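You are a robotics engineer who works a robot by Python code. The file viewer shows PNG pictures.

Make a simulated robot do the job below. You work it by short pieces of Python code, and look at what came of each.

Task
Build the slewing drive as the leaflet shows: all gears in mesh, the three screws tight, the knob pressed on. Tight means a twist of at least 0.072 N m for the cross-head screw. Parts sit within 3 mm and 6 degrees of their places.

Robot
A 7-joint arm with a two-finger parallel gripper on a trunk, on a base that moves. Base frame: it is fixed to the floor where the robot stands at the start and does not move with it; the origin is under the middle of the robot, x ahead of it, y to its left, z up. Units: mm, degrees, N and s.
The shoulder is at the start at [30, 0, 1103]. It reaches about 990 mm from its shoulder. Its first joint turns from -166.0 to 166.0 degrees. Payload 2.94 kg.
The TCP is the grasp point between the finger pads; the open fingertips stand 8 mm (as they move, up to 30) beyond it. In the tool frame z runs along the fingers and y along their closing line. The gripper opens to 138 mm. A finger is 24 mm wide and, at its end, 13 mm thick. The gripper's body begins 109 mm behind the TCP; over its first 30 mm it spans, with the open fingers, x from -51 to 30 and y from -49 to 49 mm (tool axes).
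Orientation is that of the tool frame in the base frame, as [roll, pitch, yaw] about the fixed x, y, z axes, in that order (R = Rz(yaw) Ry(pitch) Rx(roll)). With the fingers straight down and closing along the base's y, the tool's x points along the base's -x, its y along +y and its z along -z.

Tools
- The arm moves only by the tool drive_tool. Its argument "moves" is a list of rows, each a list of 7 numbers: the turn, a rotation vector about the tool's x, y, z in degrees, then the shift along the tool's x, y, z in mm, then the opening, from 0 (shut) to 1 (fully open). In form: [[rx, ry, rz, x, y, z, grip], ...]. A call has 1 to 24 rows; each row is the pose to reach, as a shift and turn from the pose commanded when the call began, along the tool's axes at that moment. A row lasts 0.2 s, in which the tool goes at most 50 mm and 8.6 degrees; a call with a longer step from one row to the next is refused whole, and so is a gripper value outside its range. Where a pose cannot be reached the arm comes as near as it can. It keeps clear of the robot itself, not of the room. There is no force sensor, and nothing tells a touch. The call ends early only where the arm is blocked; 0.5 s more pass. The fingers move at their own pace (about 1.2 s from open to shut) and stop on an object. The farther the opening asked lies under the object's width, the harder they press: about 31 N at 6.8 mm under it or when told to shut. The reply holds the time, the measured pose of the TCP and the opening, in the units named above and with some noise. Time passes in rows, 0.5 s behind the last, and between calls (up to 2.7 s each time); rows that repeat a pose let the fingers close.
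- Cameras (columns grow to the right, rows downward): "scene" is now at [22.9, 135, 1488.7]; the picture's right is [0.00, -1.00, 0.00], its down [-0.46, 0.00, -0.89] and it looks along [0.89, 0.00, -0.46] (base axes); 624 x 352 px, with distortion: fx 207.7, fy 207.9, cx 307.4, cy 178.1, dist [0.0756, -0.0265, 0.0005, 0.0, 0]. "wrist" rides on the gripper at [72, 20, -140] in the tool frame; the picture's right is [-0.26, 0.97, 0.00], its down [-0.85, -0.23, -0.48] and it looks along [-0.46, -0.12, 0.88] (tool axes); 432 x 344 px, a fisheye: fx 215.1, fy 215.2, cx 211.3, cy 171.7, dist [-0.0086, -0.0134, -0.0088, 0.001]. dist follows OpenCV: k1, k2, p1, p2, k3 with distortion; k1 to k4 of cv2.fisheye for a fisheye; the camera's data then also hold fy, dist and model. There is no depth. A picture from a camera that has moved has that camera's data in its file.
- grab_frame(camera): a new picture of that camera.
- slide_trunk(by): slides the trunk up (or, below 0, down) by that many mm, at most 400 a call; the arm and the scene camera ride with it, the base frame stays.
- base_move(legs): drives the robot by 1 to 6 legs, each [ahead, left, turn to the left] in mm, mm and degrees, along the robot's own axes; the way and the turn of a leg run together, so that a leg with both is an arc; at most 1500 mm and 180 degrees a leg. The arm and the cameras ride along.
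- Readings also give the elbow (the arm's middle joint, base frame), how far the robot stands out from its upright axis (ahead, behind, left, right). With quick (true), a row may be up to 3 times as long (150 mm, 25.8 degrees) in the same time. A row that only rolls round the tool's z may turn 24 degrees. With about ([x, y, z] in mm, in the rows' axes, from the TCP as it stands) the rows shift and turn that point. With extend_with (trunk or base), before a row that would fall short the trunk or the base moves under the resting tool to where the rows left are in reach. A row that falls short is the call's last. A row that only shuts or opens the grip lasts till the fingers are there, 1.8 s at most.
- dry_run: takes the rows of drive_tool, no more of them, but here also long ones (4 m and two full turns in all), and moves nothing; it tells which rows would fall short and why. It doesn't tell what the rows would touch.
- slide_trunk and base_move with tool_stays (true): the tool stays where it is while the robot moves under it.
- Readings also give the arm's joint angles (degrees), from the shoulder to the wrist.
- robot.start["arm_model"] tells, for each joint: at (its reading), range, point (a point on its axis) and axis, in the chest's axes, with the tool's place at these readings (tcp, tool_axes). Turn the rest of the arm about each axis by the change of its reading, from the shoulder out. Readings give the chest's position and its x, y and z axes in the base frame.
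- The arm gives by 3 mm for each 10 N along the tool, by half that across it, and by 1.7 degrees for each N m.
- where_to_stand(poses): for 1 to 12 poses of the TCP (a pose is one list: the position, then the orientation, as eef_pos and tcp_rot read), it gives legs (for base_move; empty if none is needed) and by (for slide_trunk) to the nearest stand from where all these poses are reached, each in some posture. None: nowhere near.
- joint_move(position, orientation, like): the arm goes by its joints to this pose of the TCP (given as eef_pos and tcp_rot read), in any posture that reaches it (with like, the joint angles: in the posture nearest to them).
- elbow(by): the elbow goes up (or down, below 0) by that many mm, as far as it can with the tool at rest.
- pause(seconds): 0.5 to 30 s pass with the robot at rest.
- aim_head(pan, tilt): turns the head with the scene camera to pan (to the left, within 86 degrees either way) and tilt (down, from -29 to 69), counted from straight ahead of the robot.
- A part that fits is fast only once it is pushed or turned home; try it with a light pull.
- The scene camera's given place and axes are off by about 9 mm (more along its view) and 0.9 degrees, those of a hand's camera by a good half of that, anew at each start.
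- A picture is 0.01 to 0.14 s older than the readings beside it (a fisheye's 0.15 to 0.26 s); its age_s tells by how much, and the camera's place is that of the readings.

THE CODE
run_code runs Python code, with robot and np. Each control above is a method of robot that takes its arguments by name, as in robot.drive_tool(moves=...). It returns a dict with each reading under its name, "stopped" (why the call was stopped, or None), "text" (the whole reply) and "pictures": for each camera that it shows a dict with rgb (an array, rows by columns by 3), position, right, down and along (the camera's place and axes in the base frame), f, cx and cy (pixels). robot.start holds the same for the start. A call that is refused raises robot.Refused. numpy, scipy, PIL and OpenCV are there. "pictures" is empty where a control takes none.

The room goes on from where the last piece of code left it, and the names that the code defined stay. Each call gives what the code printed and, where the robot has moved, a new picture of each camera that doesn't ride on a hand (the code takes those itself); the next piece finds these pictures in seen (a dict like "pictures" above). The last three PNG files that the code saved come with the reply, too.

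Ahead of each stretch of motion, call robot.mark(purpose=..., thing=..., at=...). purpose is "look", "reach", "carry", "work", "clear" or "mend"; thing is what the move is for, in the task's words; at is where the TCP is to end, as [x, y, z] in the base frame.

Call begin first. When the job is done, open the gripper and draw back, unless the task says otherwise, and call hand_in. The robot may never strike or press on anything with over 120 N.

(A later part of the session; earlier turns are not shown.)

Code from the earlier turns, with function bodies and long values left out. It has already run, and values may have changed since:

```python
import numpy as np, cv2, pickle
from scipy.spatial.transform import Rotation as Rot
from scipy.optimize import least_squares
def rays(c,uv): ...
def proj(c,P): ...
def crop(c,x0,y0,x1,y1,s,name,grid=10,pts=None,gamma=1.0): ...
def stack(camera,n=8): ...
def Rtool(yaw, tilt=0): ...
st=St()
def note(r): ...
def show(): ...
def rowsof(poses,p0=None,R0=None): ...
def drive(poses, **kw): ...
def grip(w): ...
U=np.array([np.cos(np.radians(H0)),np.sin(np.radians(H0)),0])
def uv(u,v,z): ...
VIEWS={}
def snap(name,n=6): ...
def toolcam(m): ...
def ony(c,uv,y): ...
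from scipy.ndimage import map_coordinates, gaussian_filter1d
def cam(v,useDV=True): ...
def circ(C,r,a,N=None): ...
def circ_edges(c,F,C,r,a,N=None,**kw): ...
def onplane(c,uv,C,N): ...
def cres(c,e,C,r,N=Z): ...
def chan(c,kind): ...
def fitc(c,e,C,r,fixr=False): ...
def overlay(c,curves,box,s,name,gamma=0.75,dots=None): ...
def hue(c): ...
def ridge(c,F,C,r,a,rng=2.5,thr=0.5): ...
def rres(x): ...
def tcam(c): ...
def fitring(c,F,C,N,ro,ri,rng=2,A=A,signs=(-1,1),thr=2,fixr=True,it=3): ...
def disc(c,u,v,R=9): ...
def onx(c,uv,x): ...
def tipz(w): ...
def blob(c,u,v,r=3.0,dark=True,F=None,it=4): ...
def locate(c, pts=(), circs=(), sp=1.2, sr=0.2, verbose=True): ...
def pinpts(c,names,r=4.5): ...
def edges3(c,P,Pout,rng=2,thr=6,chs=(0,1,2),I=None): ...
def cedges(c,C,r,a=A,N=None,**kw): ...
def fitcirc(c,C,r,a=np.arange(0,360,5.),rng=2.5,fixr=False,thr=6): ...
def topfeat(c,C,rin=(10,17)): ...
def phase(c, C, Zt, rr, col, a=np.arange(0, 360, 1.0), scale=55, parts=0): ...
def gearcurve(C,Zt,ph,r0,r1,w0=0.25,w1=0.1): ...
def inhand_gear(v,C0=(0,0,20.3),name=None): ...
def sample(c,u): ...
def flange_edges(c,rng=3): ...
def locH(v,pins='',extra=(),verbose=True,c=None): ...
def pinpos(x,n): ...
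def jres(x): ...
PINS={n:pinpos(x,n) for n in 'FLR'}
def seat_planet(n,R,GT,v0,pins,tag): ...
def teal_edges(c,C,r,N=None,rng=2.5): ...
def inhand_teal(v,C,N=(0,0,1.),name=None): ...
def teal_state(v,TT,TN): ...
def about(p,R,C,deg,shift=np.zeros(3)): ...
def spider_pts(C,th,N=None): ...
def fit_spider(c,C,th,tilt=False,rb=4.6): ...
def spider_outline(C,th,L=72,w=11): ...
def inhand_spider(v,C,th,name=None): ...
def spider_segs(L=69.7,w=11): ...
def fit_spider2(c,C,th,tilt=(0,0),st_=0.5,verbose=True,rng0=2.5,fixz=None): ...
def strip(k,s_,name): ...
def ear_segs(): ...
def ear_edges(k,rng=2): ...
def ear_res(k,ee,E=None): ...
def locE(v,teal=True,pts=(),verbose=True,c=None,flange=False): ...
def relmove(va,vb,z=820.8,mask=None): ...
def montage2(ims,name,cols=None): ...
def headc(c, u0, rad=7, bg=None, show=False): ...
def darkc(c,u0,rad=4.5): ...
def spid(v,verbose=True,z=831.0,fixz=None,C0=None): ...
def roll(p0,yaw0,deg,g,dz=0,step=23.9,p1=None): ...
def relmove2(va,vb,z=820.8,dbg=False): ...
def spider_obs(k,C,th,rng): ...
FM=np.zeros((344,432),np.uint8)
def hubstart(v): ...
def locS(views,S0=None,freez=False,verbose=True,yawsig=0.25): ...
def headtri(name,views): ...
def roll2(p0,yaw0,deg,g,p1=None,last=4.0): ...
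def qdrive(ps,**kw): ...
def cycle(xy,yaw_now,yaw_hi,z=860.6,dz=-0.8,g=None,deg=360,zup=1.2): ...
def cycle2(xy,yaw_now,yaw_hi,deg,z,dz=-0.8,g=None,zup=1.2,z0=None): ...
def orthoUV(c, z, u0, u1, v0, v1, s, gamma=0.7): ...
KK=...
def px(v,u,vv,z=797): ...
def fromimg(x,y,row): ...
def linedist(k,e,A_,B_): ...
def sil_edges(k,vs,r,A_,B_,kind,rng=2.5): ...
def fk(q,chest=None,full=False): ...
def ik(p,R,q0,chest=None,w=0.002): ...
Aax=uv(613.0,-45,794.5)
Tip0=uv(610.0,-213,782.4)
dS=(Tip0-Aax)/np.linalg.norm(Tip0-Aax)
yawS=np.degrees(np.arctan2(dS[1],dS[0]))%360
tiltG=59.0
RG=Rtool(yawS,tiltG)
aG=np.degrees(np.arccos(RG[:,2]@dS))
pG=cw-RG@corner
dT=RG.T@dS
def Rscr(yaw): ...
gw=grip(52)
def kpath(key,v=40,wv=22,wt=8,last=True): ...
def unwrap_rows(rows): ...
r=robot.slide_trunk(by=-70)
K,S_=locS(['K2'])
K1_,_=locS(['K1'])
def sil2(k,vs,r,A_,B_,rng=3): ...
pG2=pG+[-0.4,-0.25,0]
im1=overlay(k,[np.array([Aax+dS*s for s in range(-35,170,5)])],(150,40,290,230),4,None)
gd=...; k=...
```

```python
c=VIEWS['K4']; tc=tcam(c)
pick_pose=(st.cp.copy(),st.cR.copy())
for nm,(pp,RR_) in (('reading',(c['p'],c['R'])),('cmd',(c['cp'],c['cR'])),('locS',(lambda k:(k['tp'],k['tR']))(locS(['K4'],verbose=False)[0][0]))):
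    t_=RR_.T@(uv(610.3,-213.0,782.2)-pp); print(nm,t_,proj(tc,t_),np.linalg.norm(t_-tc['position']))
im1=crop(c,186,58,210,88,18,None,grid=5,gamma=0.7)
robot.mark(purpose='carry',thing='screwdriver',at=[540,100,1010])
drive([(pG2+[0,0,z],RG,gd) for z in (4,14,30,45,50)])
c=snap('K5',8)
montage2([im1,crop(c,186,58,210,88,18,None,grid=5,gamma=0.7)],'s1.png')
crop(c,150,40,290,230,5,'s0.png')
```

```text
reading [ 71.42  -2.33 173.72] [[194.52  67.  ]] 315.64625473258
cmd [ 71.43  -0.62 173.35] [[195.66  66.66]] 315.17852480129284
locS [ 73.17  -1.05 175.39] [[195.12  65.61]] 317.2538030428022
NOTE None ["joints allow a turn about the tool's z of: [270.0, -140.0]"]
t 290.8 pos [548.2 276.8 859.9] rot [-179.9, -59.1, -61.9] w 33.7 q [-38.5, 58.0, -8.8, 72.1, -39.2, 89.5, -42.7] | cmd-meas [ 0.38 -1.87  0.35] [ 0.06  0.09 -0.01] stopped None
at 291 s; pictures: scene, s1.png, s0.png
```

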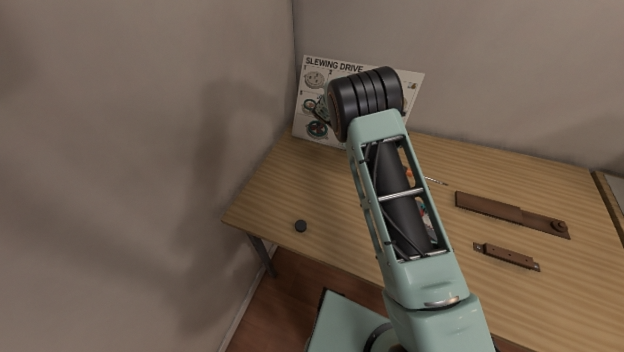

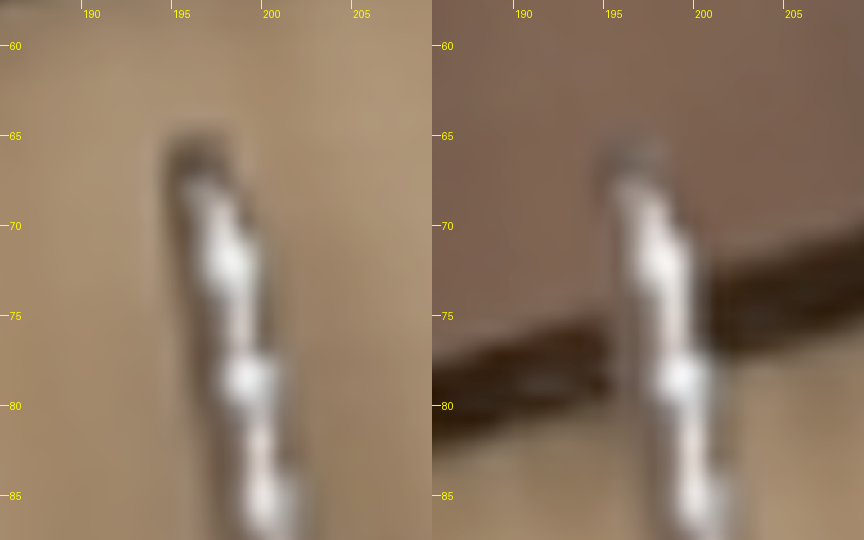

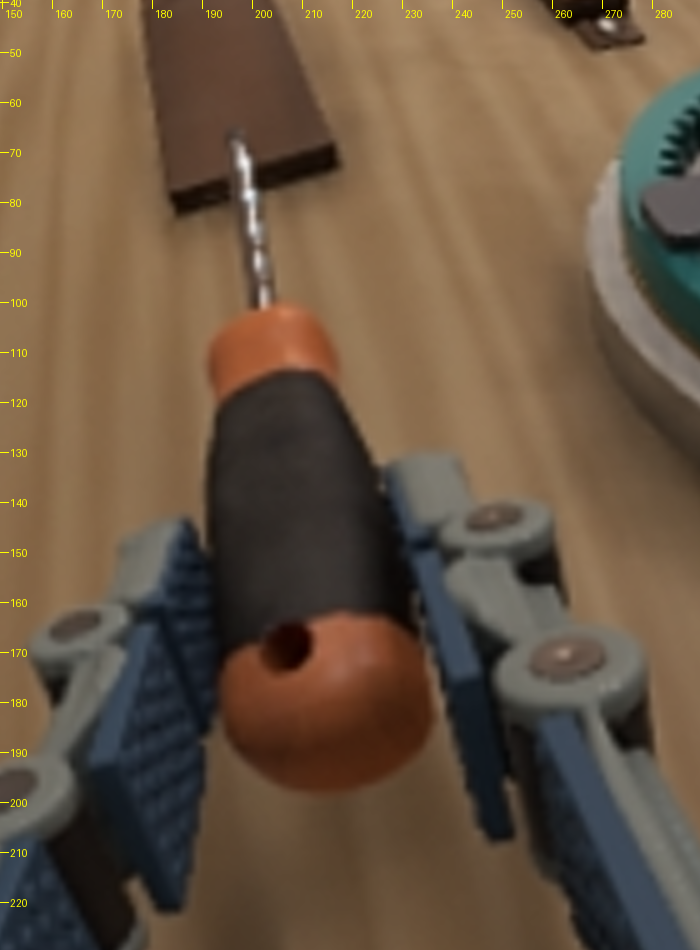

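```python
tipT=tc['position']+rays(tc,[(196.4,65.6)])[0]*316.0; print(tipT)
def tipposes(key,v=40,wv=8,last=True,g=None):
    # key: (tip position, yaw, tilt)
    K=np.array([np.r_[k[0],k[1],k[2]] for k in key]); P=np.array([k[0]-Rtool(k[1],k[2])@tipT for k in key]); d=np.diff(K,axis=0)
    ang=np.hypot(d[:,3],d[:,4]); L=np.maximum.reduce([np.linalg.norm(d[:,:3],axis=1)/v,np.linalg.norm(np.diff(P,axis=0),axis=1)/v,ang/wv]); T=np.r_[0,np.cumsum(np.maximum(L,1e-3))]
    w=np.r_[0.5,np.ones(int(np.ceil(T[-1]-1.3))),0.6,0.2] if last else np.ones(int(np.ceil(T[-1])))
    ts=np.cumsum(w)/w.sum()*T[-1]; out=[]
    f=lambda t:np.array([np.interp(t,T,K[:,j]) for j in range(5)])
    for t in ts:
        h=min(0.9,t,T[-1]-t); x=np.mean([f(t+e) for e in np.linspace(-h,h,5)],0); R=Rtool(x[3],x[4])
        out.append((x[:3]-R@tipT,R,gd if g is None else g))
    return out
def tippose(t,yaw): R=Rtool(yaw,-aG); return (np.array(t,float)-R@tipT,R,gd)
t0=st.cp+st.cR@tipT; print(t0)
Y0=300
ps=tipposes([(t0,yawS,tiltG),(np.array([590,114,862.]),yawS,30),(np.r_[PINS['F'][:2]+[8,0],866],Y0,-20),(np.r_[PINS['F'][:2],858],Y0,-aG)],last=False)
ps+=[tippose(np.r_[PINS['F'][:2],z],Y0) for z in (851,846.5,845)]
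print(len(ps),robot.dry_run(moves=rowsof(ps))['text'])
robot.mark(purpose='carry',thing='screwdriver',at=[float(a) for a in ps[-1][0]])
drive(ps)
FM_old=FM.copy(); cv2.fillPoly(FM,[np.array([(186,96),(222,96),(240,130),(262,140),(290,170),(340,270),(100,280),(140,180),(170,140),(186,138)])],1)
c=snap('K6',8); K,S_=locS(['K6']); k=K[0]
tip=k['tp']+k['tR']@tipT; print('tip',tip,tip-PINS['F'],'axis',k['tR']@dT)
overlay(k,[circ(np.r_[PINS[n][:2],835],4,np.arange(0,360,30.)) for n in 'FLR']+[[tip]],(150,10,290,130),7,'s1.png')
```

```text
[ 72.65   0.76 174.24]
[636.1  109.94 832.78]
14 every row is in reach
NOTE None ["joints allow a turn about the tool's z of: [290.0, -50.0]"]
t 293.8 pos [ 495.5  108.  1032.5] rot [180.0, 26.5, -59.9] w 33.7 q [7.7, 6.5, -13.0, 107.7, 26.5, 77.9, -120.2] | cmd-meas [0.6  0.05 0.76] [ 0.33  0.19 -0.1 ] stopped None
spider [  1.04  -1.49 831.3 ] th 30.5 grow 1.11 teal [-1.17 -0.5 ]
   K6 tool [ 495.06  107.51 1033.46] -cmd [-1.05 -0.54  0.2 ] dv [-0.44 -0.49  0.96 -0.13 -0.05 -0.02] n 0 133 86 93
tip [488.18 117.73 845.08] [-0.27 -2.05 20.96] axis [ 0.   -0.01 -1.  ]
at 294 s; pictures: scene, s1.png
```

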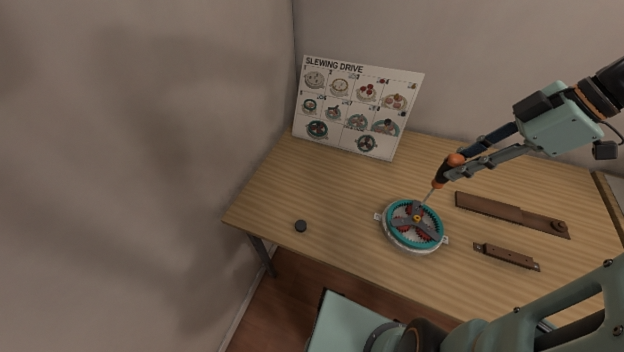

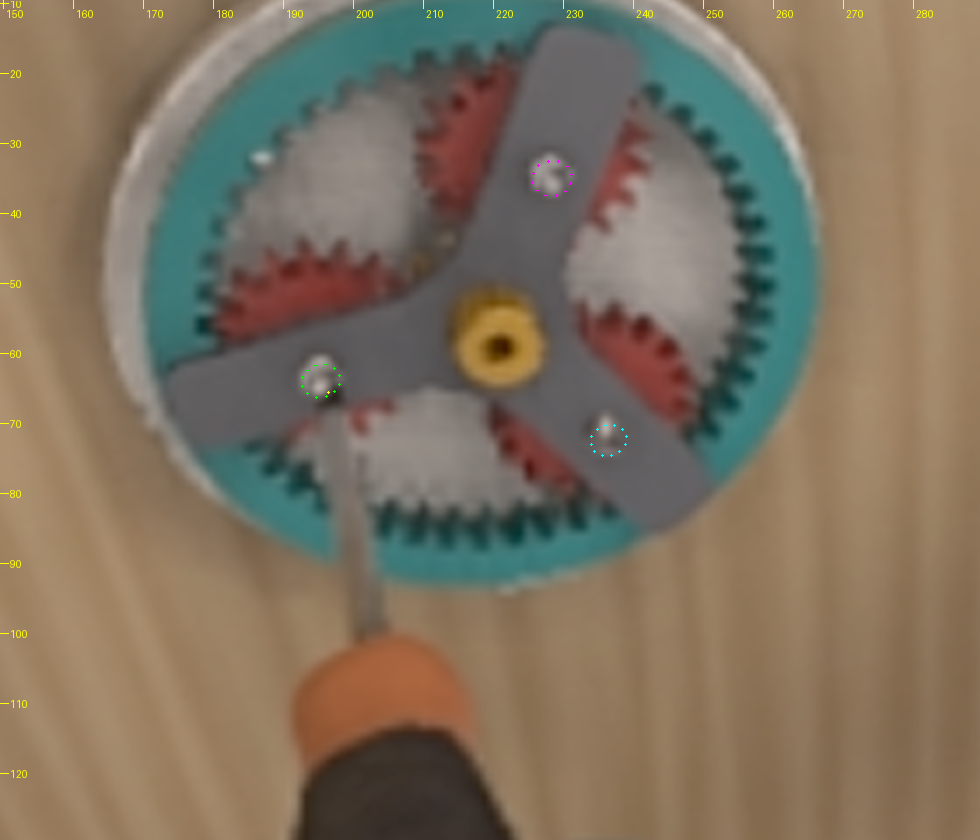

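```python
off=np.array([0.3,2.0])
tF=PINS['F'][:2]+off
drive([tippose(np.r_[tF,z],Y0) for z in (842,838.5,837.2,837)])
def tipstate(v,n,show_=True,yawsig=0.4):
    K,S_=locS([v],verbose=False,yawsig=yawsig); k=K[0]; tip=k['tp']+k['tR']@tipT
    c=VIEWS[v]; print(v,'tip-pin',(tip-PINS[n])[:2],'z',round(tip[2],2),'| cmd tip z',round((c['cp']+c['cR']@tipT)[2],2),'reading',round((c['p']+c['R']@tipT)[2],2),'yaw err',np.degrees(Rot.from_matrix(k['tR']@c['cR'].T).as_rotvec()),'chest',st.r['chest axes'][2][:2],'w',c['w'])
    return k,overlay(k,[circ(np.r_[PINS[n][:2],835],4,np.arange(0,360,30.)),[tip]],(186,55,208,80),18,None,gamma=0.7)
snap('K7',8); k,im=tipstate('K7','F'); 
im2=crop(k,186,55,208,80,18,None,grid=5,gamma=0.7)
sc=stack('scene',8); im3=crop(sc,400,185,440,230,10,None,grid=5,gamma=0.7)
montage2([im,im2,im3],'s1.png')
```

```text
NOTE None ["joints allow a turn about the tool's z of: [290.0, -50.0]"]
t 294.9 pos [ 496.5  111.6 1025.2] rot [179.8, 26.9, -60.0] w 33.7 q [7.7, 7.2, -13.0, 108.2, 27.1, 77.2, -120.8] | cmd-meas [-0.1  -1.55  0.06] [ 0.07 -0.16 -0.09] stopped None
K7 tip-pin [-0.14  1.  ] z 836.92 | cmd tip z 837.0 reading 836.95 yaw err [-0.42  0.16  0.08] chest [0.0001, 0.0] w 33.7
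at 295 s; pictures: scene, s1.png
```

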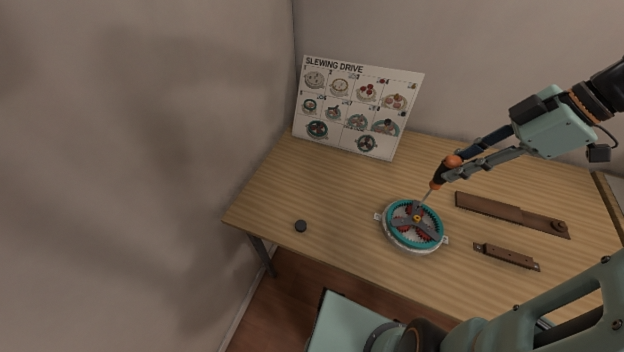

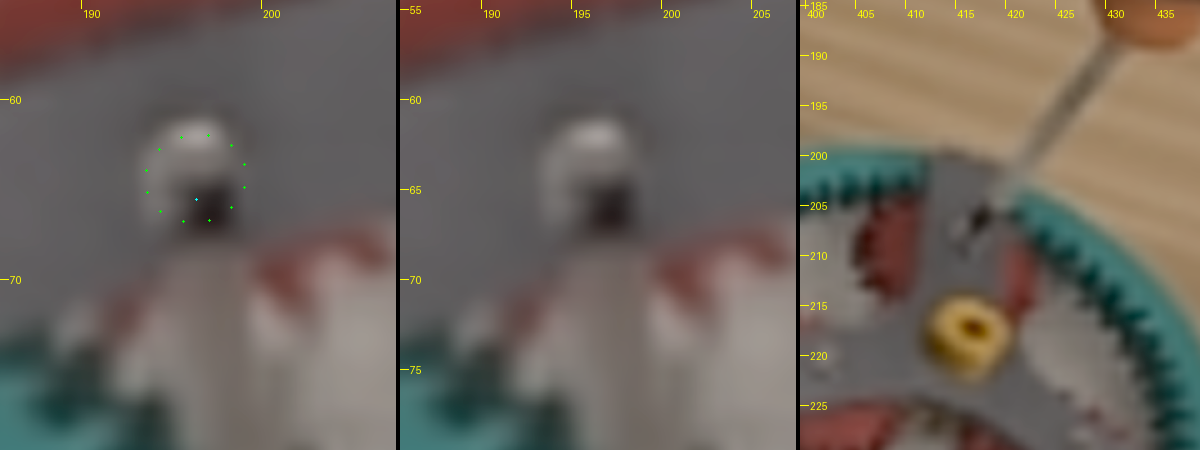

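```python
robot.mark(purpose='work',thing='screwdriver in the second screw',at=[float(a) for a in tippose(np.r_[tF,830],Y0)[0]])
tF=tF+[0,-0.3]
drive([tippose(np.r_[tF,z],Y0) for z in (835,833,831,830.5)])
snap('K8',8); k,im=tipstate('K8','F')
im2=crop(k,186,55,208,80,18,None,grid=5,gamma=0.7)
montage2([im,im2],'s1.png'); print(relmove2('K7','K8'))
```

```text
NOTE None ["joints allow a turn about the tool's z of: [300.0, -50.0]"]
t 295.8 pos [ 496.4  111.3 1021.2] rot [179.8, 26.9, -59.9] w 33.7 q [7.8, 7.5, -12.9, 108.6, 27.2, 76.6, -121.2] | cmd-meas [ 0.   -1.55 -2.44] [ 0.07 -0.16 -0.19] stopped None
K8 tip-pin [-0.21  1.07] z 832.76 | cmd tip z 830.5 reading 832.95 yaw err [-0.3  -0.07  0.14] chest [-0.0003, -0.0002] w 33.7
[ 0.19  0.21 -4.01  0.14]
at 296 s; pictures: scene, s1.png
```

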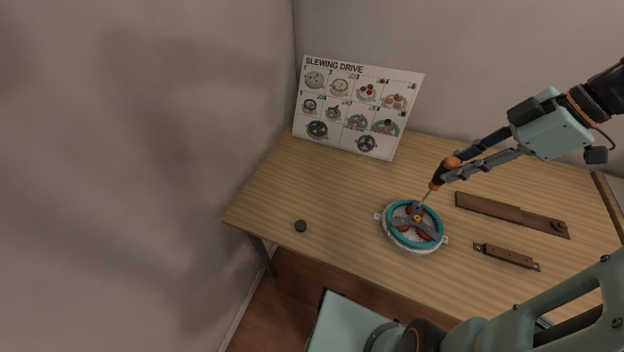

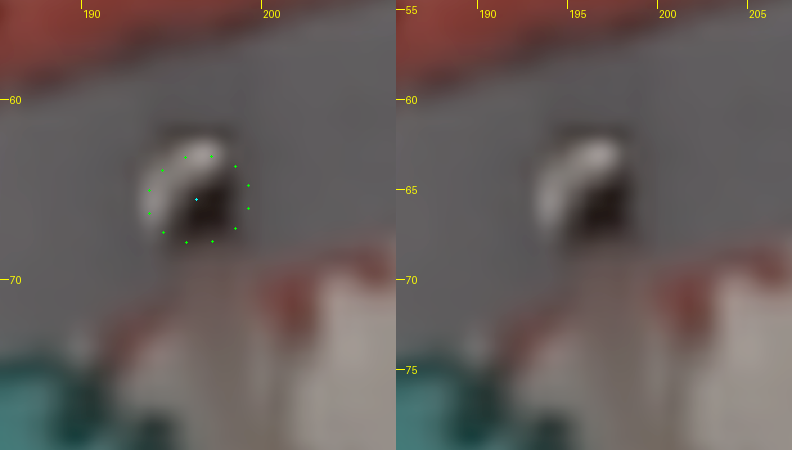

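```python
def stroke(xy0,xy1,z0,z1,ya,yb,step=8.0,ramp=3):
    n=int(np.ceil((abs(yb-ya)-2)/step)); a=np.r_[np.linspace(0,abs(yb-ya)-2,n+1)[1:],abs(yb-ya)]/abs(yb-ya)
    return [tippose(np.r_[xy0+(xy1-xy0)*t,z0+(z1-z0)*min(1,(i+1)/ramp)],ya+(yb-ya)*t) for i,t in enumerate(a)]
tF2=PINS['F'][:2]+[0.1,0.6]
ps=stroke(tF,tF2,830.5,828.5,Y0,245)
drive(ps)
snap('K9',8); k,im=tipstate('K9','F',yawsig=0.6)
im2=crop(k,186,55,208,80,18,None,grid=5,gamma=0.7)
montage2([im,im2],'s1.png')
montage2([crop(VIEWS[v],160,0,280,210,4.5,None,grid=10,gamma=0.7) for v in('K8','K9')],'s0.png')
```

```text
NOTE None ["joints allow a turn about the tool's z of: [0.0, -190.0]"]
t 298.1 pos [ 484.3  108.7 1021.1] rot [-179.8, 27.4, -115.0] w 33.7 q [3.5, -13.0, -12.1, 129.7, 25.0, 48.0, -65.9] | cmd-meas [-0.97 -1.32 -4.34] [-0.4   0.38  0.09] stopped None
K9 tip-pin [1.1  0.59] z 833.57 | cmd tip z 828.5 reading 832.97 yaw err [ 0.43 -0.19 -0.15] chest [-0.0004, -0.0002] w 33.7
at 298 s; pictures: scene, s1.png, s0.png
```

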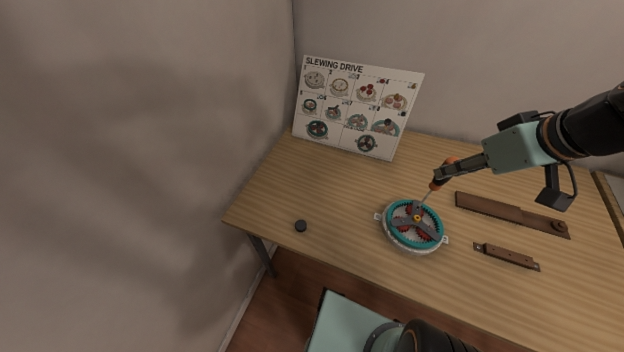

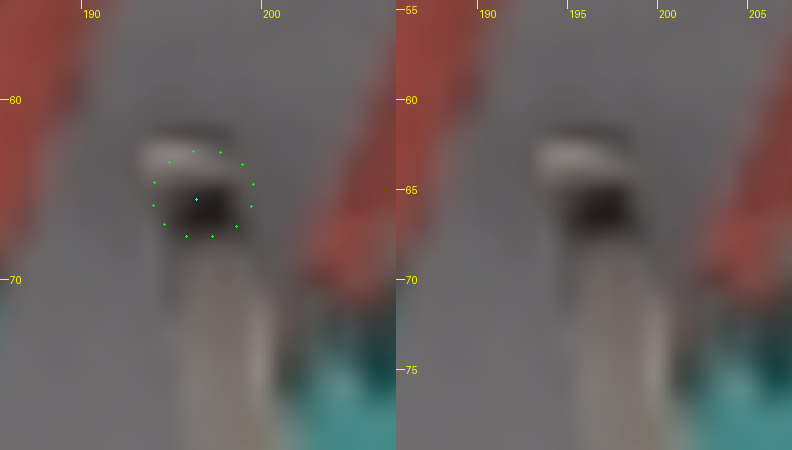

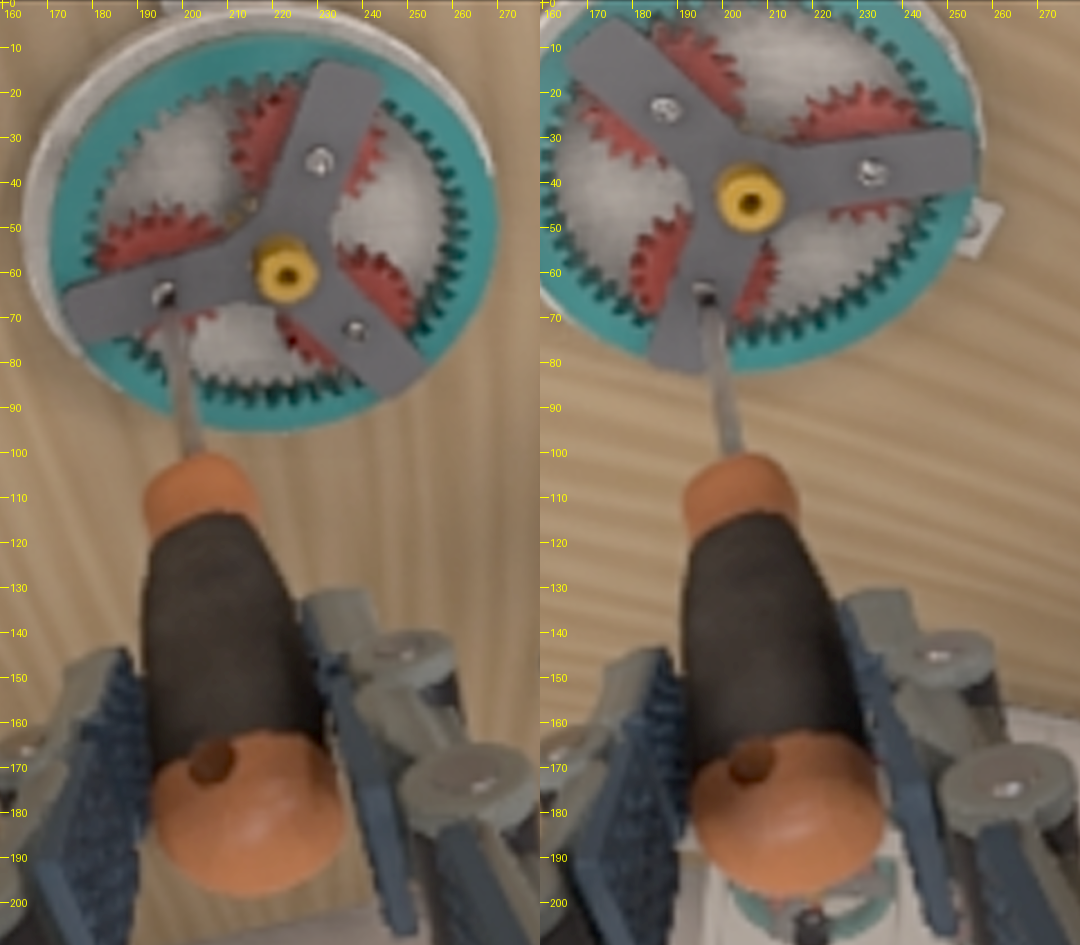

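```python
def handle_state(v):
    c=VIEWS[v]; I=c['rgb'].astype(float); F=I[...,0]
    # hanging hole: dark blob, lower half edge against the orange cap
    u=np.array([207.,169.])
    for it in range(4):
        a=np.radians(np.arange(-10,191,8.)); d=np.stack([np.cos(a),np.sin(a)],1); s=np.arange(2.5,8,0.1)
        q=u+s[None,:,None]*d[:,None,:]; g=gaussian_filter1d(map_coordinates(F,[q[...,1],q[...,0]],order=3),4,axis=1,order=1)
        e=u+s[g.argmax(1)][:,None]*d
        u=least_squares(lambda x:np.linalg.norm(e-x,axis=1)-5.0,u,loss='cauchy',f_scale=0.3).x
    # collar and cap outlines
    o=(I[...,0]-I[...,1])/(I.sum(2)+10); o=cv2.GaussianBlur(o,(0,0),0.5); w=np.clip((o-0.13)/0.08,0,1)
    def cen(x0,y0,x1,y1):
        ww=w[y0:y1,x0:x1]; yy,xx=np.mgrid[y0:y1,x0:x1]; return np.array([(ww*xx).sum(),(ww*yy).sum()])/ww.sum()
    return u,cen(188,97,220,122),cen(192,176,240,202)
for v in ('K4','K5','K6','K7','K8','K9'): print(v,*handle_state(v))
ps=stroke(tF2,tF2,828.5,828,245,150)
print(robot.dry_run(moves=rowsof(ps))['text']); print(st.r['text'])
```

```text
K4 [206.38 169.11] [203.08 109.24] [215.37 186.19]
K5 [206.37 169.1 ] [203.08 109.21] [215.06 185.38]
K6 [206.18 169.43] [203.49 109.44] [214.77 185.57]
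K7 [206.12 169.49] [203.61 109.49] [214.74 185.56]
K8 [206.12 169.47] [203.56 109.46] [214.75 185.55]
K9 [206.17 169.35] [203.34 109.55] [214.6  185.31]
every row is in reach
t: 298.1
eef_pos: [484.3, 108.7, 1021.1]
tcp_rot: [-179.8, 27.4, -115.0]
grip_width: 33.7
joint angles: [3.5, -13.0, -12.1, 129.7, 25.0, 48.0, -65.9]
elbow: [113.9, -91.7, 1387.7]
joints allow a turn about the tool's z of: [0.0, -190.0]
trunk travel left (down, up): [-254.0, 200.0]
robot x, y, heading: [126.6, -72.1, 29.2]
stands out: [437.0, 283.0, 283.0, 283.0]
chest position: [128.4, -76.1, 1033.2]
chest axes: [[0.8739, 0.4861, 0.0004], [-0.4861, 0.8739, 0.0], [-0.0004, -0.0002, 1.0]]
head pan, tilt: [22.0, 51.9]
at 298 s; pictures: scene
```

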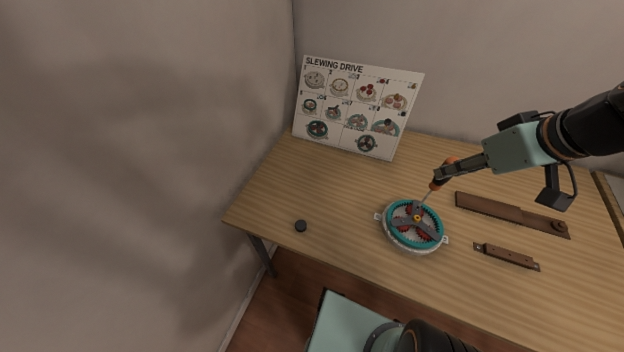

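```python
ims=[]
for i,(ya,yb) in enumerate(((245,200),(200,155))):
    drive(stroke(tF2,tF2,828.5 if i==0 else 827.5,827.5,ya,yb))
    v='K%d'%(10+i); snap(v,8); k,im=tipstate(v,'F',yawsig=0.6); ims.append(im); print(*handle_state(v))
montage2(ims,'s1.png')
montage2([crop(VIEWS[v],160,0,280,210,4.5,None,grid=10,gamma=0.7) for v in('K10','K11')],'s0.png')
```

```text
NOTE None ["joints allow a turn about the tool's z of: [0.0, -250.0]"]
t 300.5 pos [ 475.4  115.8 1021.2] rot [-179.5, 27.3, -159.5] w 33.7 q [-1.4, -18.8, 2.6, 134.7, -8.9, 37.8, 18.4] | cmd-meas [ 0.27 -0.92 -5.44] [ 0.27  0.55 -0.27] stopped None
K10 tip-pin [ 0.76 -0.25] z 833.42 | cmd tip z 827.5 reading 833.05 yaw err [-0.23 -0.71  1.96] chest [-0.0006, -0.0002] w 33.7
[206.39 168.93] [203.26 109.46] [214.43 185.18]
NOTE stopped in row 4: the arm was blocked (arm near the robot's body); the commanded pose is now the measured one ["joints allow a turn about the tool's z of: [0.0, -240.0]", "stopped in row 4: the arm was blocked (arm near the robot's body); the commanded pose is now the measured one"]
t 302.1 pos [ 475.4  119.6 1021.4] rot [-179.2, 27.3, -175.9] w 33.7 q [-6.8, -15.9, 5.2, 132.4, -22.3, 43.8, 50.9] | cmd-meas [ 0.15  6.   -5.64] [  0.78   0.29 -28.74] stopped stopped in row 4: the arm was blocked (arm near the robot's body); the commanded pose is now the measured one
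Traceback (most recent call last):
  File "code142", line 3, in <module>
    drive(stroke(tF2,tF2,828.5 if i==0 else 827.5,827.5,ya,yb))
    ~~~~~^^^^^^^^^^^^^^^^^^^^^^^^^^^^^^^^^^^^^^^^^^^^^^^^^^^^^^
RuntimeError: stopped
at 302 s; pictures: scene
```

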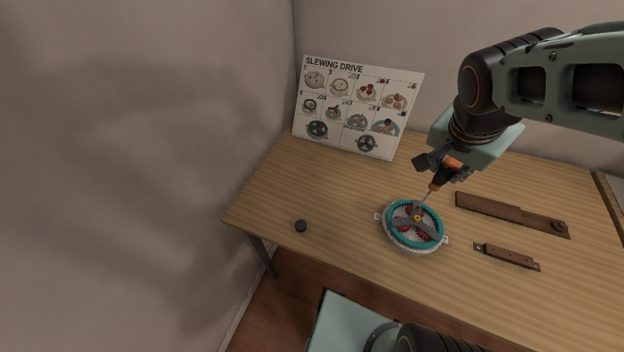

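```python
print(st.r['text'])
st.cp=st.p.copy(); st.cR=st.R.copy()
snap('K11',8); k,im=tipstate('K11','F',yawsig=0.6); print(*handle_state('K11'))
montage2([crop(VIEWS[v],160,0,280,210,4.5,None,grid=10,gamma=0.7) for v in('K10','K11')],'s0.png')
montage2([crop(VIEWS[v],188,57,206,75,16,None,grid=5,gamma=0.7) for v in('K8','K9','K10','K11')],'s1.png')
```

```text
t: 302.1
eef_pos: [475.4, 119.6, 1021.4]
tcp_rot: [-179.2, 27.3, -175.9]
grip_width: 33.7
joint angles: [-6.8, -15.9, 5.2, 132.4, -22.3, 43.8, 50.9]
elbow: [97.4, -95.3, 1391.9]
joints allow a turn about the tool's z of: [0.0, -240.0]
trunk travel left (down, up): [-254.0, 200.0]
robot x, y, heading: [126.6, -72.1, 29.2]
stands out: [432.0, 283.0, 283.0, 283.0]
chest position: [128.7, -75.7, 1033.2]
chest axes: [[0.8739, 0.4861, -0.0002], [-0.4861, 0.8739, -0.0003], [0.0, 0.0004, 1.0]]
head pan, tilt: [22.0, 51.9]
stopped in row 4: the arm was blocked (arm near the robot's body); the commanded pose is now the measured one
K11 tip-pin [-0.52  0.15] z 832.9 | cmd tip z 833.25 reading 833.25 yaw err [ 0.3   0.11 -0.18] chest [0.0, 0.0004] w 33.7
[206.22 168.79] [203.43 109.64] [214.4  185.32]
at 302 s; pictures: s0.png, s1.png
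```

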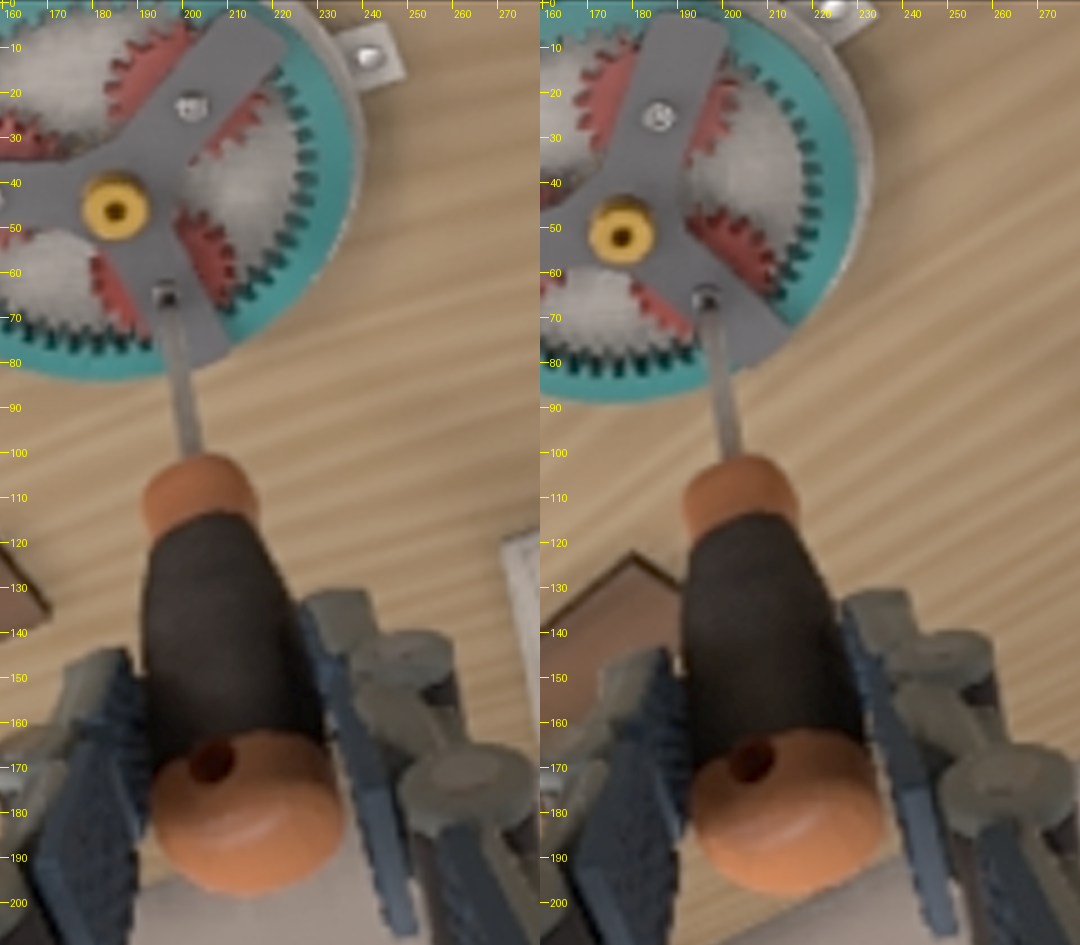

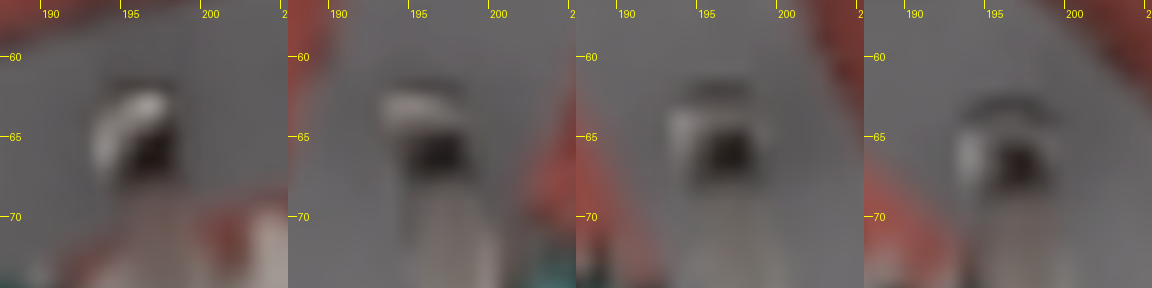

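```python
CH=np.array(st.r['chest position'])
for back,dzt in ((90,0),(110,0),(110,50),(130,40)):
    ch=CH-back*U+[0,0,dzt]
    for n in 'FLR':
        q=np.array([7.7,7,-13,108,27,77,-120.]); out=[]
        for yaw in range(350,59,-29):
            R=Rscr(yaw); p=np.r_[PINS[n][:2],833]-R@tipT
            q,e=ik(p,R,q,ch); out.append('%d:%s(%d,%d,%d)'%(yaw,'' if e<0.3 else 'X',q[1],q[3],q[5]))
        print(back,dzt,n,' '.join(out))
    q,e=ik(pick_pose[0],pick_pose[1],np.array([-38.4,63.4,-8.5,70.6,-38.8,86.9,-39.9]),ch); print('  put back',q,round(e,2))
```

```text
90 0 F 350:(34,67,100) 321:(27,80,89) 292:(17,95,75) 263:(6,109,59) 234:(-1,118,42) 205:(-4,121,35) 176:(0,117,45) 147:(9,106,62) 118:(19,92,78) 89:(28,77,91) 60:(36,65,102)
90 0 L 350:(24,84,94) 321:(17,95,84) 292:(7,108,71) 263:(-2,120,55) 234:(-11,128,41) 205:(-15,130,36) 176:(-12,124,44) 147:(-26,114,57) 118:(-38,101,73) 89:(-47,89,90) 60:(-52,80,104)
90 0 R 350:(26,81,96) 321:(20,91,88) 292:(11,103,76) 263:(0,116,60) 234:(-8,126,45) 205:(-13,130,36) 176:(-12,126,41) 147:(0,117,59) 118:(12,105,77) 89:(22,92,90) 60:(28,82,98)
  put back [-32.25  78.3   -9.48  38.11 -40.17  96.95 -54.08] 0.0
110 0 F 350:(38,61,103) 321:(30,75,91) 292:(20,91,76) 263:(9,105,59) 234:(1,115,42) 205:(-1,118,36) 176:(2,113,46) 147:(11,102,62) 118:(22,87,77) 89:(32,72,92) 60:(41,58,104)
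110 0 L 350:(27,79,95) 321:(20,91,85) 292:(10,104,71) 263:(0,116,55) 234:(-8,125,40) 205:(-10,127,36) 176:(-5,121,47) 147:(6,110,65) 118:(17,97,81) 89:(25,84,93) 60:(31,75,100)
110 0 R 350:(29,76,98) 321:(23,87,89) 292:(14,100,76) 263:(3,113,60) 234:(-5,123,44) 205:(-10,127,36) 176:(-7,123,42) 147:(2,114,60) 118:(13,101,76) 89:(23,88,89) 60:(29,77,98)
  put back [-30.18  86.73 -10.13  20.48 -40.82 103.16 -60.74] 0.0
110 50 F 350:(40,67,96) 321:(32,80,85) 292:(23,96,70) 263:(13,110,53) 234:(5,120,35) 205:(2,123,27) 176:(6,118,37) 147:(15,107,53) 118:(26,92,69) 89:(36,77,84) 60:(44,64,97)
110 50 L 350:(30,84,88) 321:(22,95,78) 292:(13,109,65) 263:(3,121,48) 234:(-4,130,32) 205:(-6,132,27) 176:(0,126,40) 147:(9,115,58) 118:(19,102,73) 89:(27,89,85) 60:(32,80,93)
110 50 R 350:(31,81,91) 321:(25,91,82) 292:(17,104,70) 263:(7,118,54) 234:(-1,128,36) 205:(-5,132,26) 176:(-2,128,35) 147:(6,119,53) 118:(16,106,69) 89:(25,92,81) 60:(31,82,91)
  put back [-29.61  95.27 -11.81  11.01 -39.03 103.49 -60.96] 2.83
130 40 F 350:(43,59,100) 321:(35,74,88) 292:(25,90,73) 263:(15,105,55) 234:(7,115,37) 205:(4,119,29) 176:(9,114,38) 147:(19,102,54) 118:(31,87,70) 89:(42,70,88) 60:(50,56,102)
130 40 L 350:(32,78,92) 321:(25,90,81) 292:(15,104,67) 263:(5,117,50) 234:(-1,126,34) 205:(-3,128,29) 176:(1,122,42) 147:(10,111,59) 118:(20,97,74) 89:(29,83,86) 60:(35,73,95)
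130 40 R 350:(34,75,94) 321:(28,86,85) 292:(19,100,72) 263:(9,113,56) 234:(0,124,38) 205:(-3,128,28) 176:(0,124,37) 147:(8,114,54) 118:(18,101,70) 89:(27,87,83) 60:(34,75,93)
  put back [-29.04  94.09 -11.57  11.01 -39.94 101.44 -62.26] 11.45
at 302 s; pictures: none, as the robot has not moved
```

```python
robot.mark(purpose='mend',thing='screwdriver (room for the arm)',at=[float(a) for a in st.cp+[0,0,14]])
tF3=PINS['F'][:2].copy()
drive([tippose(np.r_[(st.cp+st.cR@tipT)[:2],837],184),tippose(np.r_[tF3,843],186),tippose(np.r_[tF3,848],188)])
r=robot.base_move(legs=[[-100,0,0]],tool_stays=True); note(r); print(r['text']); print(st.cp-st.p)
snap('K12',8); k,im=tipstate('K12','F',yawsig=0.6); im.save('s1.png')
```

```text
NOTE None ["joints allow a turn about the tool's z of: [10.0, -260.0]"]
t 303.1 pos [ 474.3  117.5 1036.7] rot [179.6, 27.3, -172.1] w 33.7 q [-8.5, -18.3, 1.5, 131.7, -18.9, 44.3, 42.2] | cmd-meas [ 0.41 -0.42 -0.44] [-0.41  0.37 -0.08] stopped None
t: 305.6
eef_pos: [475.2, 116.6, 1035.0]
tcp_rot: [179.8, 27.1, -172.3]
grip_width: 33.7
joint angles: [-7.2, -2.0, 0.2, 117.0, -18.8, 42.2, 40.2]
elbow: [83.4, -100.4, 1393.1]
trunk travel left (down, up): [-253.0, 200.0]
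robot x, y, heading: [41.8, -121.9, 28.8]
stands out: [530.0, 283.0, 283.0, 283.0]
chest position: [41.2, -124.3, 1033.5]
chest axes: [[0.8739, 0.4861, -0.0001], [-0.4861, 0.8739, 0.0], [0.0, 0.0001, 1.0]]
head pan, tilt: [22.0, 51.9]
[-0.49  0.48  1.26]
K12 tip-pin [-1.5  -0.06] z 847.8 | cmd tip z 848.0 reading 846.8 yaw err [ 0.2  -0.13 -0.21] chest [0.0, 0.0001] w 33.7
at 306 s; pictures: scene, s1.png
```

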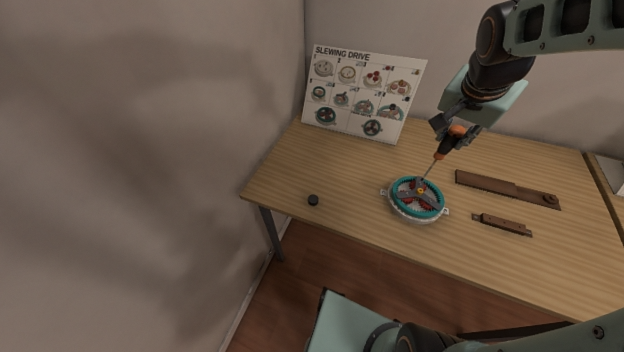

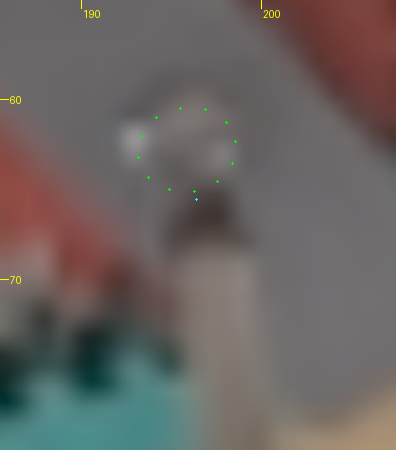

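```python
tnow=st.cp+st.cR@tipT
dtip=0.75*np.array([np.cos(np.radians(aG)),0,-np.sin(np.radians(aG))])+[0,0.5,0]; tipT=tipT+dtip
tnow=st.cp+st.cR@tipT; print(tnow-PINS['F'])
err=np.array([-2.3,0.33])-(tnow-PINS['F'])[:2]; print('tracking',err)
e30=np.array([np.cos(np.radians(30)),np.sin(np.radians(30))])
tS=PINS['F'][:2]+9*e30-err
robot.mark(purpose='look',thing='screwdriver tip on the spider',at=[float(a) for a in tippose(np.r_[tS,829],188)[0]])
drive([tippose(np.r_[tS-3*e30,844],188)]+[tippose(np.r_[tS,z],188) for z in (838,833,830,828.6)])
snap('K13',8); k,im=tipstate('K13','F',yawsig=0.6); im.save('s1.png')
for v in('K8','K9','K10','K11'): tipstate(v,'F',yawsig=1.5)
```

```text
[-0.81  0.39 23.88]
tracking [-1.49 -0.06]
NOTE None ["joints allow a turn about the tool's z of: [130.0, -210.0]"]
t 306.7 pos [ 486.2  122.1 1020.4] rot [179.8, 27.3, -172.3] w 33.7 q [-6.9, 0.6, 0.0, 117.0, -19.6, 39.5, 40.9] | cmd-meas [-1.4  -0.85 -3.54] [-0.23  0.39  0.21] stopped None
K13 tip-pin [9.41 5.32] z 831.59 | cmd tip z 828.6 reading 832.25 yaw err [ 0.16 -0.07 -0.03] chest [-0.0005, -0.0003] w 33.7
K8 tip-pin [-0.19  0.  ] z 832.79 | cmd tip z 830.5 reading 832.95 yaw err [-0.32 -0.1  -0.17] chest [-0.0005, -0.0003] w 33.7
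K9 tip-pin [0.32 0.12] z 833.57 | cmd tip z 828.5 reading 832.96 yaw err [ 0.42 -0.19 -0.15] chest [-0.0005, -0.0003] w 33.7
K10 tip-pin [-0.12 -0.07] z 833.41 | cmd tip z 827.5 reading 833.04 yaw err [-0.23 -0.7   1.97] chest [-0.0005, -0.0003] w 33.7
K11 tip-pin [-1.32  0.59] z 832.91 | cmd tip z 833.24 reading 833.24 yaw err [ 0.32  0.11 -0.18] chest [-0.0005, -0.0003] w 33.7
at 307 s; pictures: scene, s1.png
```

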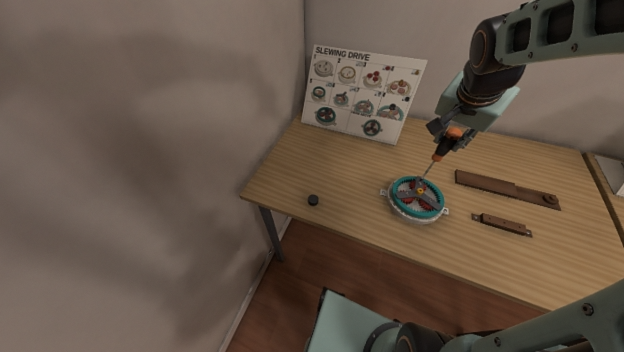

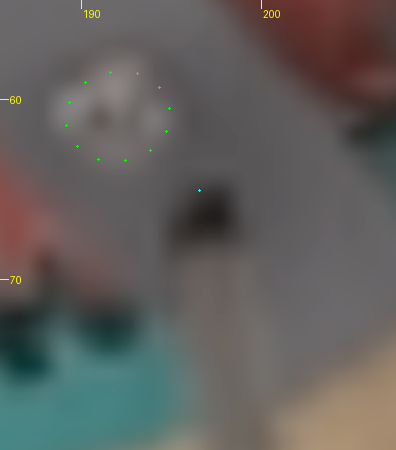

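```python
robot.mark(purpose='work',thing='screwdriver in the second screw',at=[float(a) for a in tippose(np.r_[PINS['F'][:2],828],188)[0]])
tF=PINS['F'][:2]+[-0.2,-0.4]
drive([tippose(np.r_[tS,835],188),tippose(np.r_[tS-3*e30,842],188),tippose(np.r_[tF,843],188),tippose(np.r_[tF,839],188),tippose(np.r_[tF,837],188)])
snap('K14',8); k,im=tipstate('K14','F',yawsig=0.6); im.save('s1.png')
```

```text
NOTE None ["joints allow a turn about the tool's z of: [130.0, -210.0]"]
t 308.2 pos [ 474.9  116.2 1023.8] rot [179.8, 27.2, -172.3] w 33.7 q [-7.0, -1.4, 0.2, 118.3, -19.4, 40.3, 40.8] | cmd-meas [0.42 0.08 1.46] [-0.22  0.29  0.21] stopped None
K14 tip-pin [-0.21 -0.25] z 835.54 | cmd tip z 837.0 reading 835.62 yaw err [ 0.2  -0.21  0.03] chest [0.0, 0.0] w 33.7
at 308 s; pictures: scene, s1.png
```

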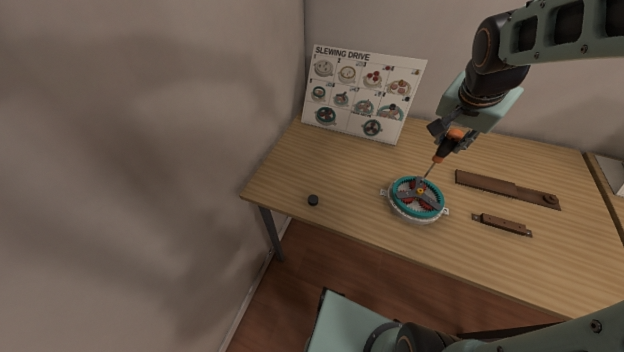

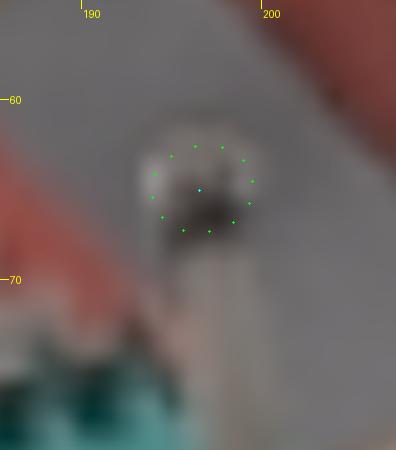

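```python
ims=[]
ps=[tippose(np.r_[tF,z],188) for z in (834,831)]+stroke(tF,tF,831,827.5,188,130,ramp=2)
ps2=stroke(tF,PINS['F'][:2],827.5,827.5,130,70)
print(robot.dry_run(moves=rowsof(ps+ps2))['text'])
for v,pp in (('K15',ps),('K16',ps2)):
    drive(pp); snap(v,8); k,im=tipstate(v,'F',yawsig=1.0); ims.append(im); print(*handle_state(v))
montage2(ims,'s1.png')
montage2([crop(VIEWS[v],160,0,280,210,4.5,None,grid=10,gamma=0.7) for v in('K15','K16')],'s0.png')
```

```text
every row is in reach
NOTE None ["joints allow a turn about the tool's z of: [70.0, -290.0]"]
t 310.4 pos [ 479.2  128.6 1020.9] rot [179.5, 27.4, 130.4] w 33.7 q [-15.4, 16.3, 1.1, 97.1, -29.2, 71.3, 105.7] | cmd-meas [-0.42  0.1  -5.14] [ 0.11  0.67 -0.63] stopped None
K15 tip-pin [-0.44  0.64] z 832.79 | cmd tip z 827.5 reading 832.78 yaw err [-0.03 -0.53  0.98] chest [-0.0009, -0.0007] w 33.7
[206.44 168.66] [203.29 109.6 ] [215.37 184.72]
NOTE None ["joints allow a turn about the tool's z of: [30.0, -340.0]"]
t 312.6 pos [ 492.6  133.4 1020.2] rot [179.5, 26.8, 70.2] w 33.7 q [-13.7, 36.1, -8.6, 66.6, -10.6, 99.5, 144.9] | cmd-meas [-0.81 -0.76 -4.44] [ 0.08  0.45 -0.43] stopped None
K16 tip-pin [1.46 2.5 ] z 832.43 | cmd tip z 827.5 reading 831.94 yaw err [ 0.05 -0.29  1.36] chest [-0.0007, -0.0003] w 33.7
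[206.18 168.65] [203.61 108.67] [214.85 188.23]
at 313 s; pictures: scene, s1.png, s0.png
```

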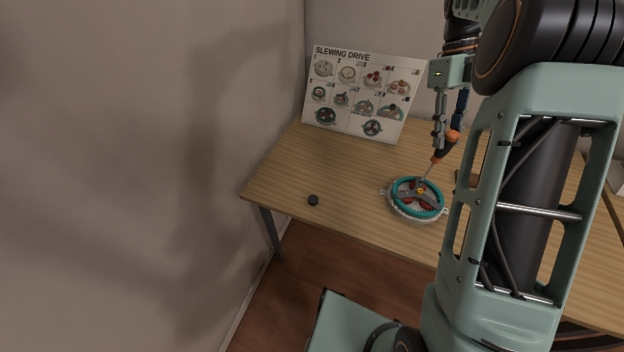

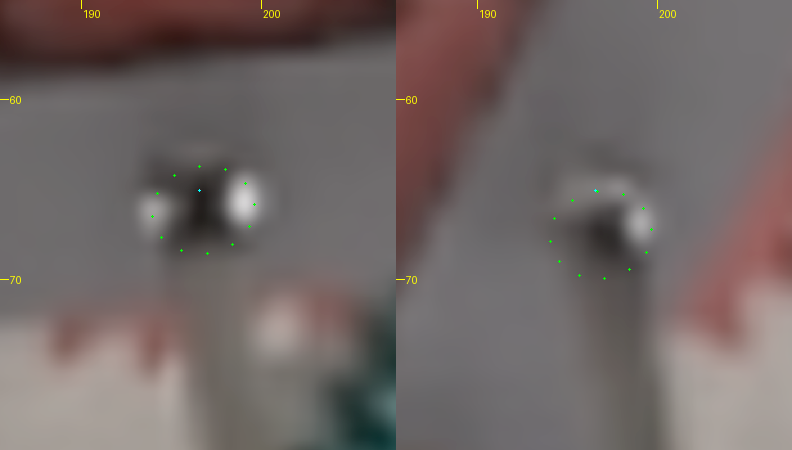

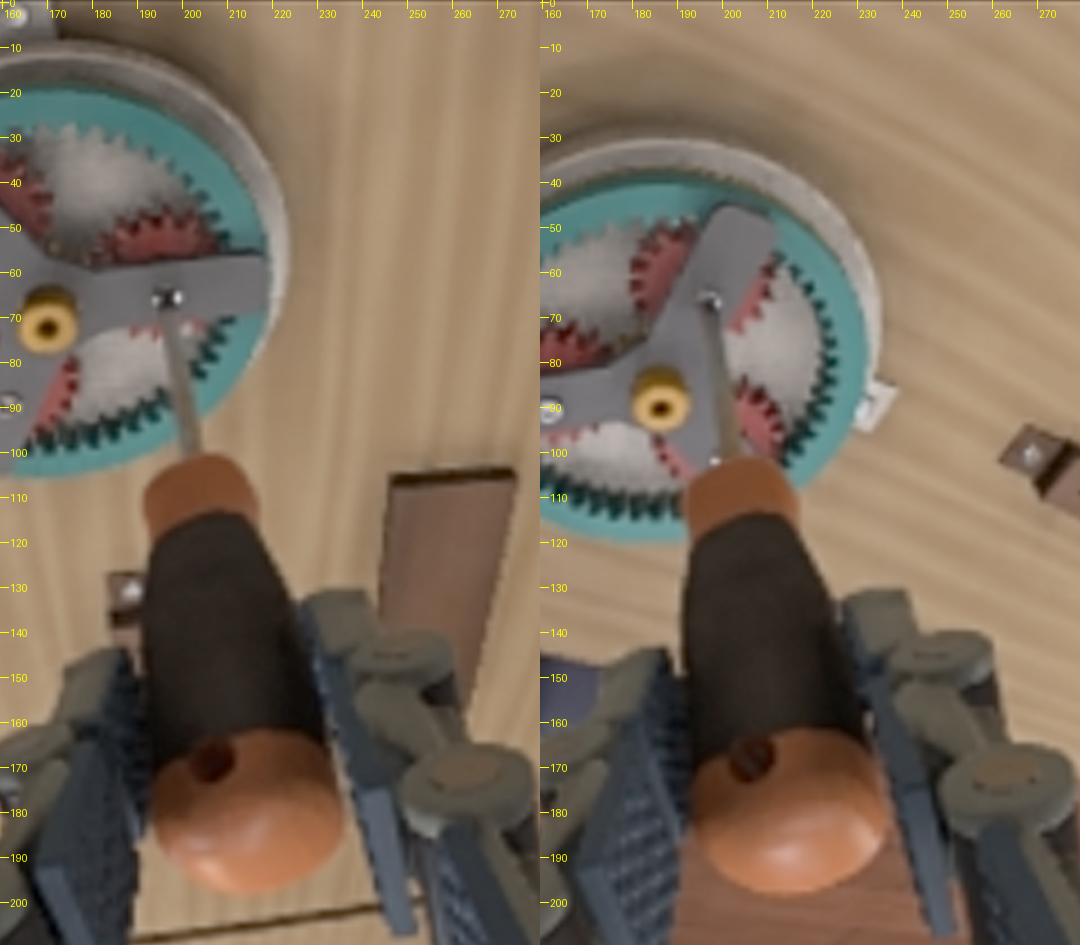

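```python
r=robot.pause(seconds=0.6); note(r); show()
snap('K17',8); k,im=tipstate('K17','F',yawsig=1.0); print(*handle_state('K17')); print(relmove2('K16','K17'))
montage2([crop(VIEWS[v],188,57,206,85,12,None,grid=5,gamma=0.7) for v in('K8','K13','K14','K15','K16','K17')],'s1.png')
```

```text
t 313.2 pos [ 492.8  133.1 1020.2] rot [179.7, 26.7, 69.9] w 33.7 q [-13.6, 36.1, -8.6, 66.5, -10.4, 99.6, 145.0] | cmd-meas [-1.01 -0.46 -4.44] [-0.08  0.31 -0.04] stopped None
K17 tip-pin [1.68 2.2 ] z 832.56 | cmd tip z 827.5 reading 831.91 yaw err [ 0.23 -0.26  0.18] chest [-0.0008, -0.0004] w 33.7
[206.18 168.64] [203.8  108.72] [214.85 188.25]
[ 0.34 -0.09  0.09 -1.13]
at 313 s; pictures: scene, s1.png
```

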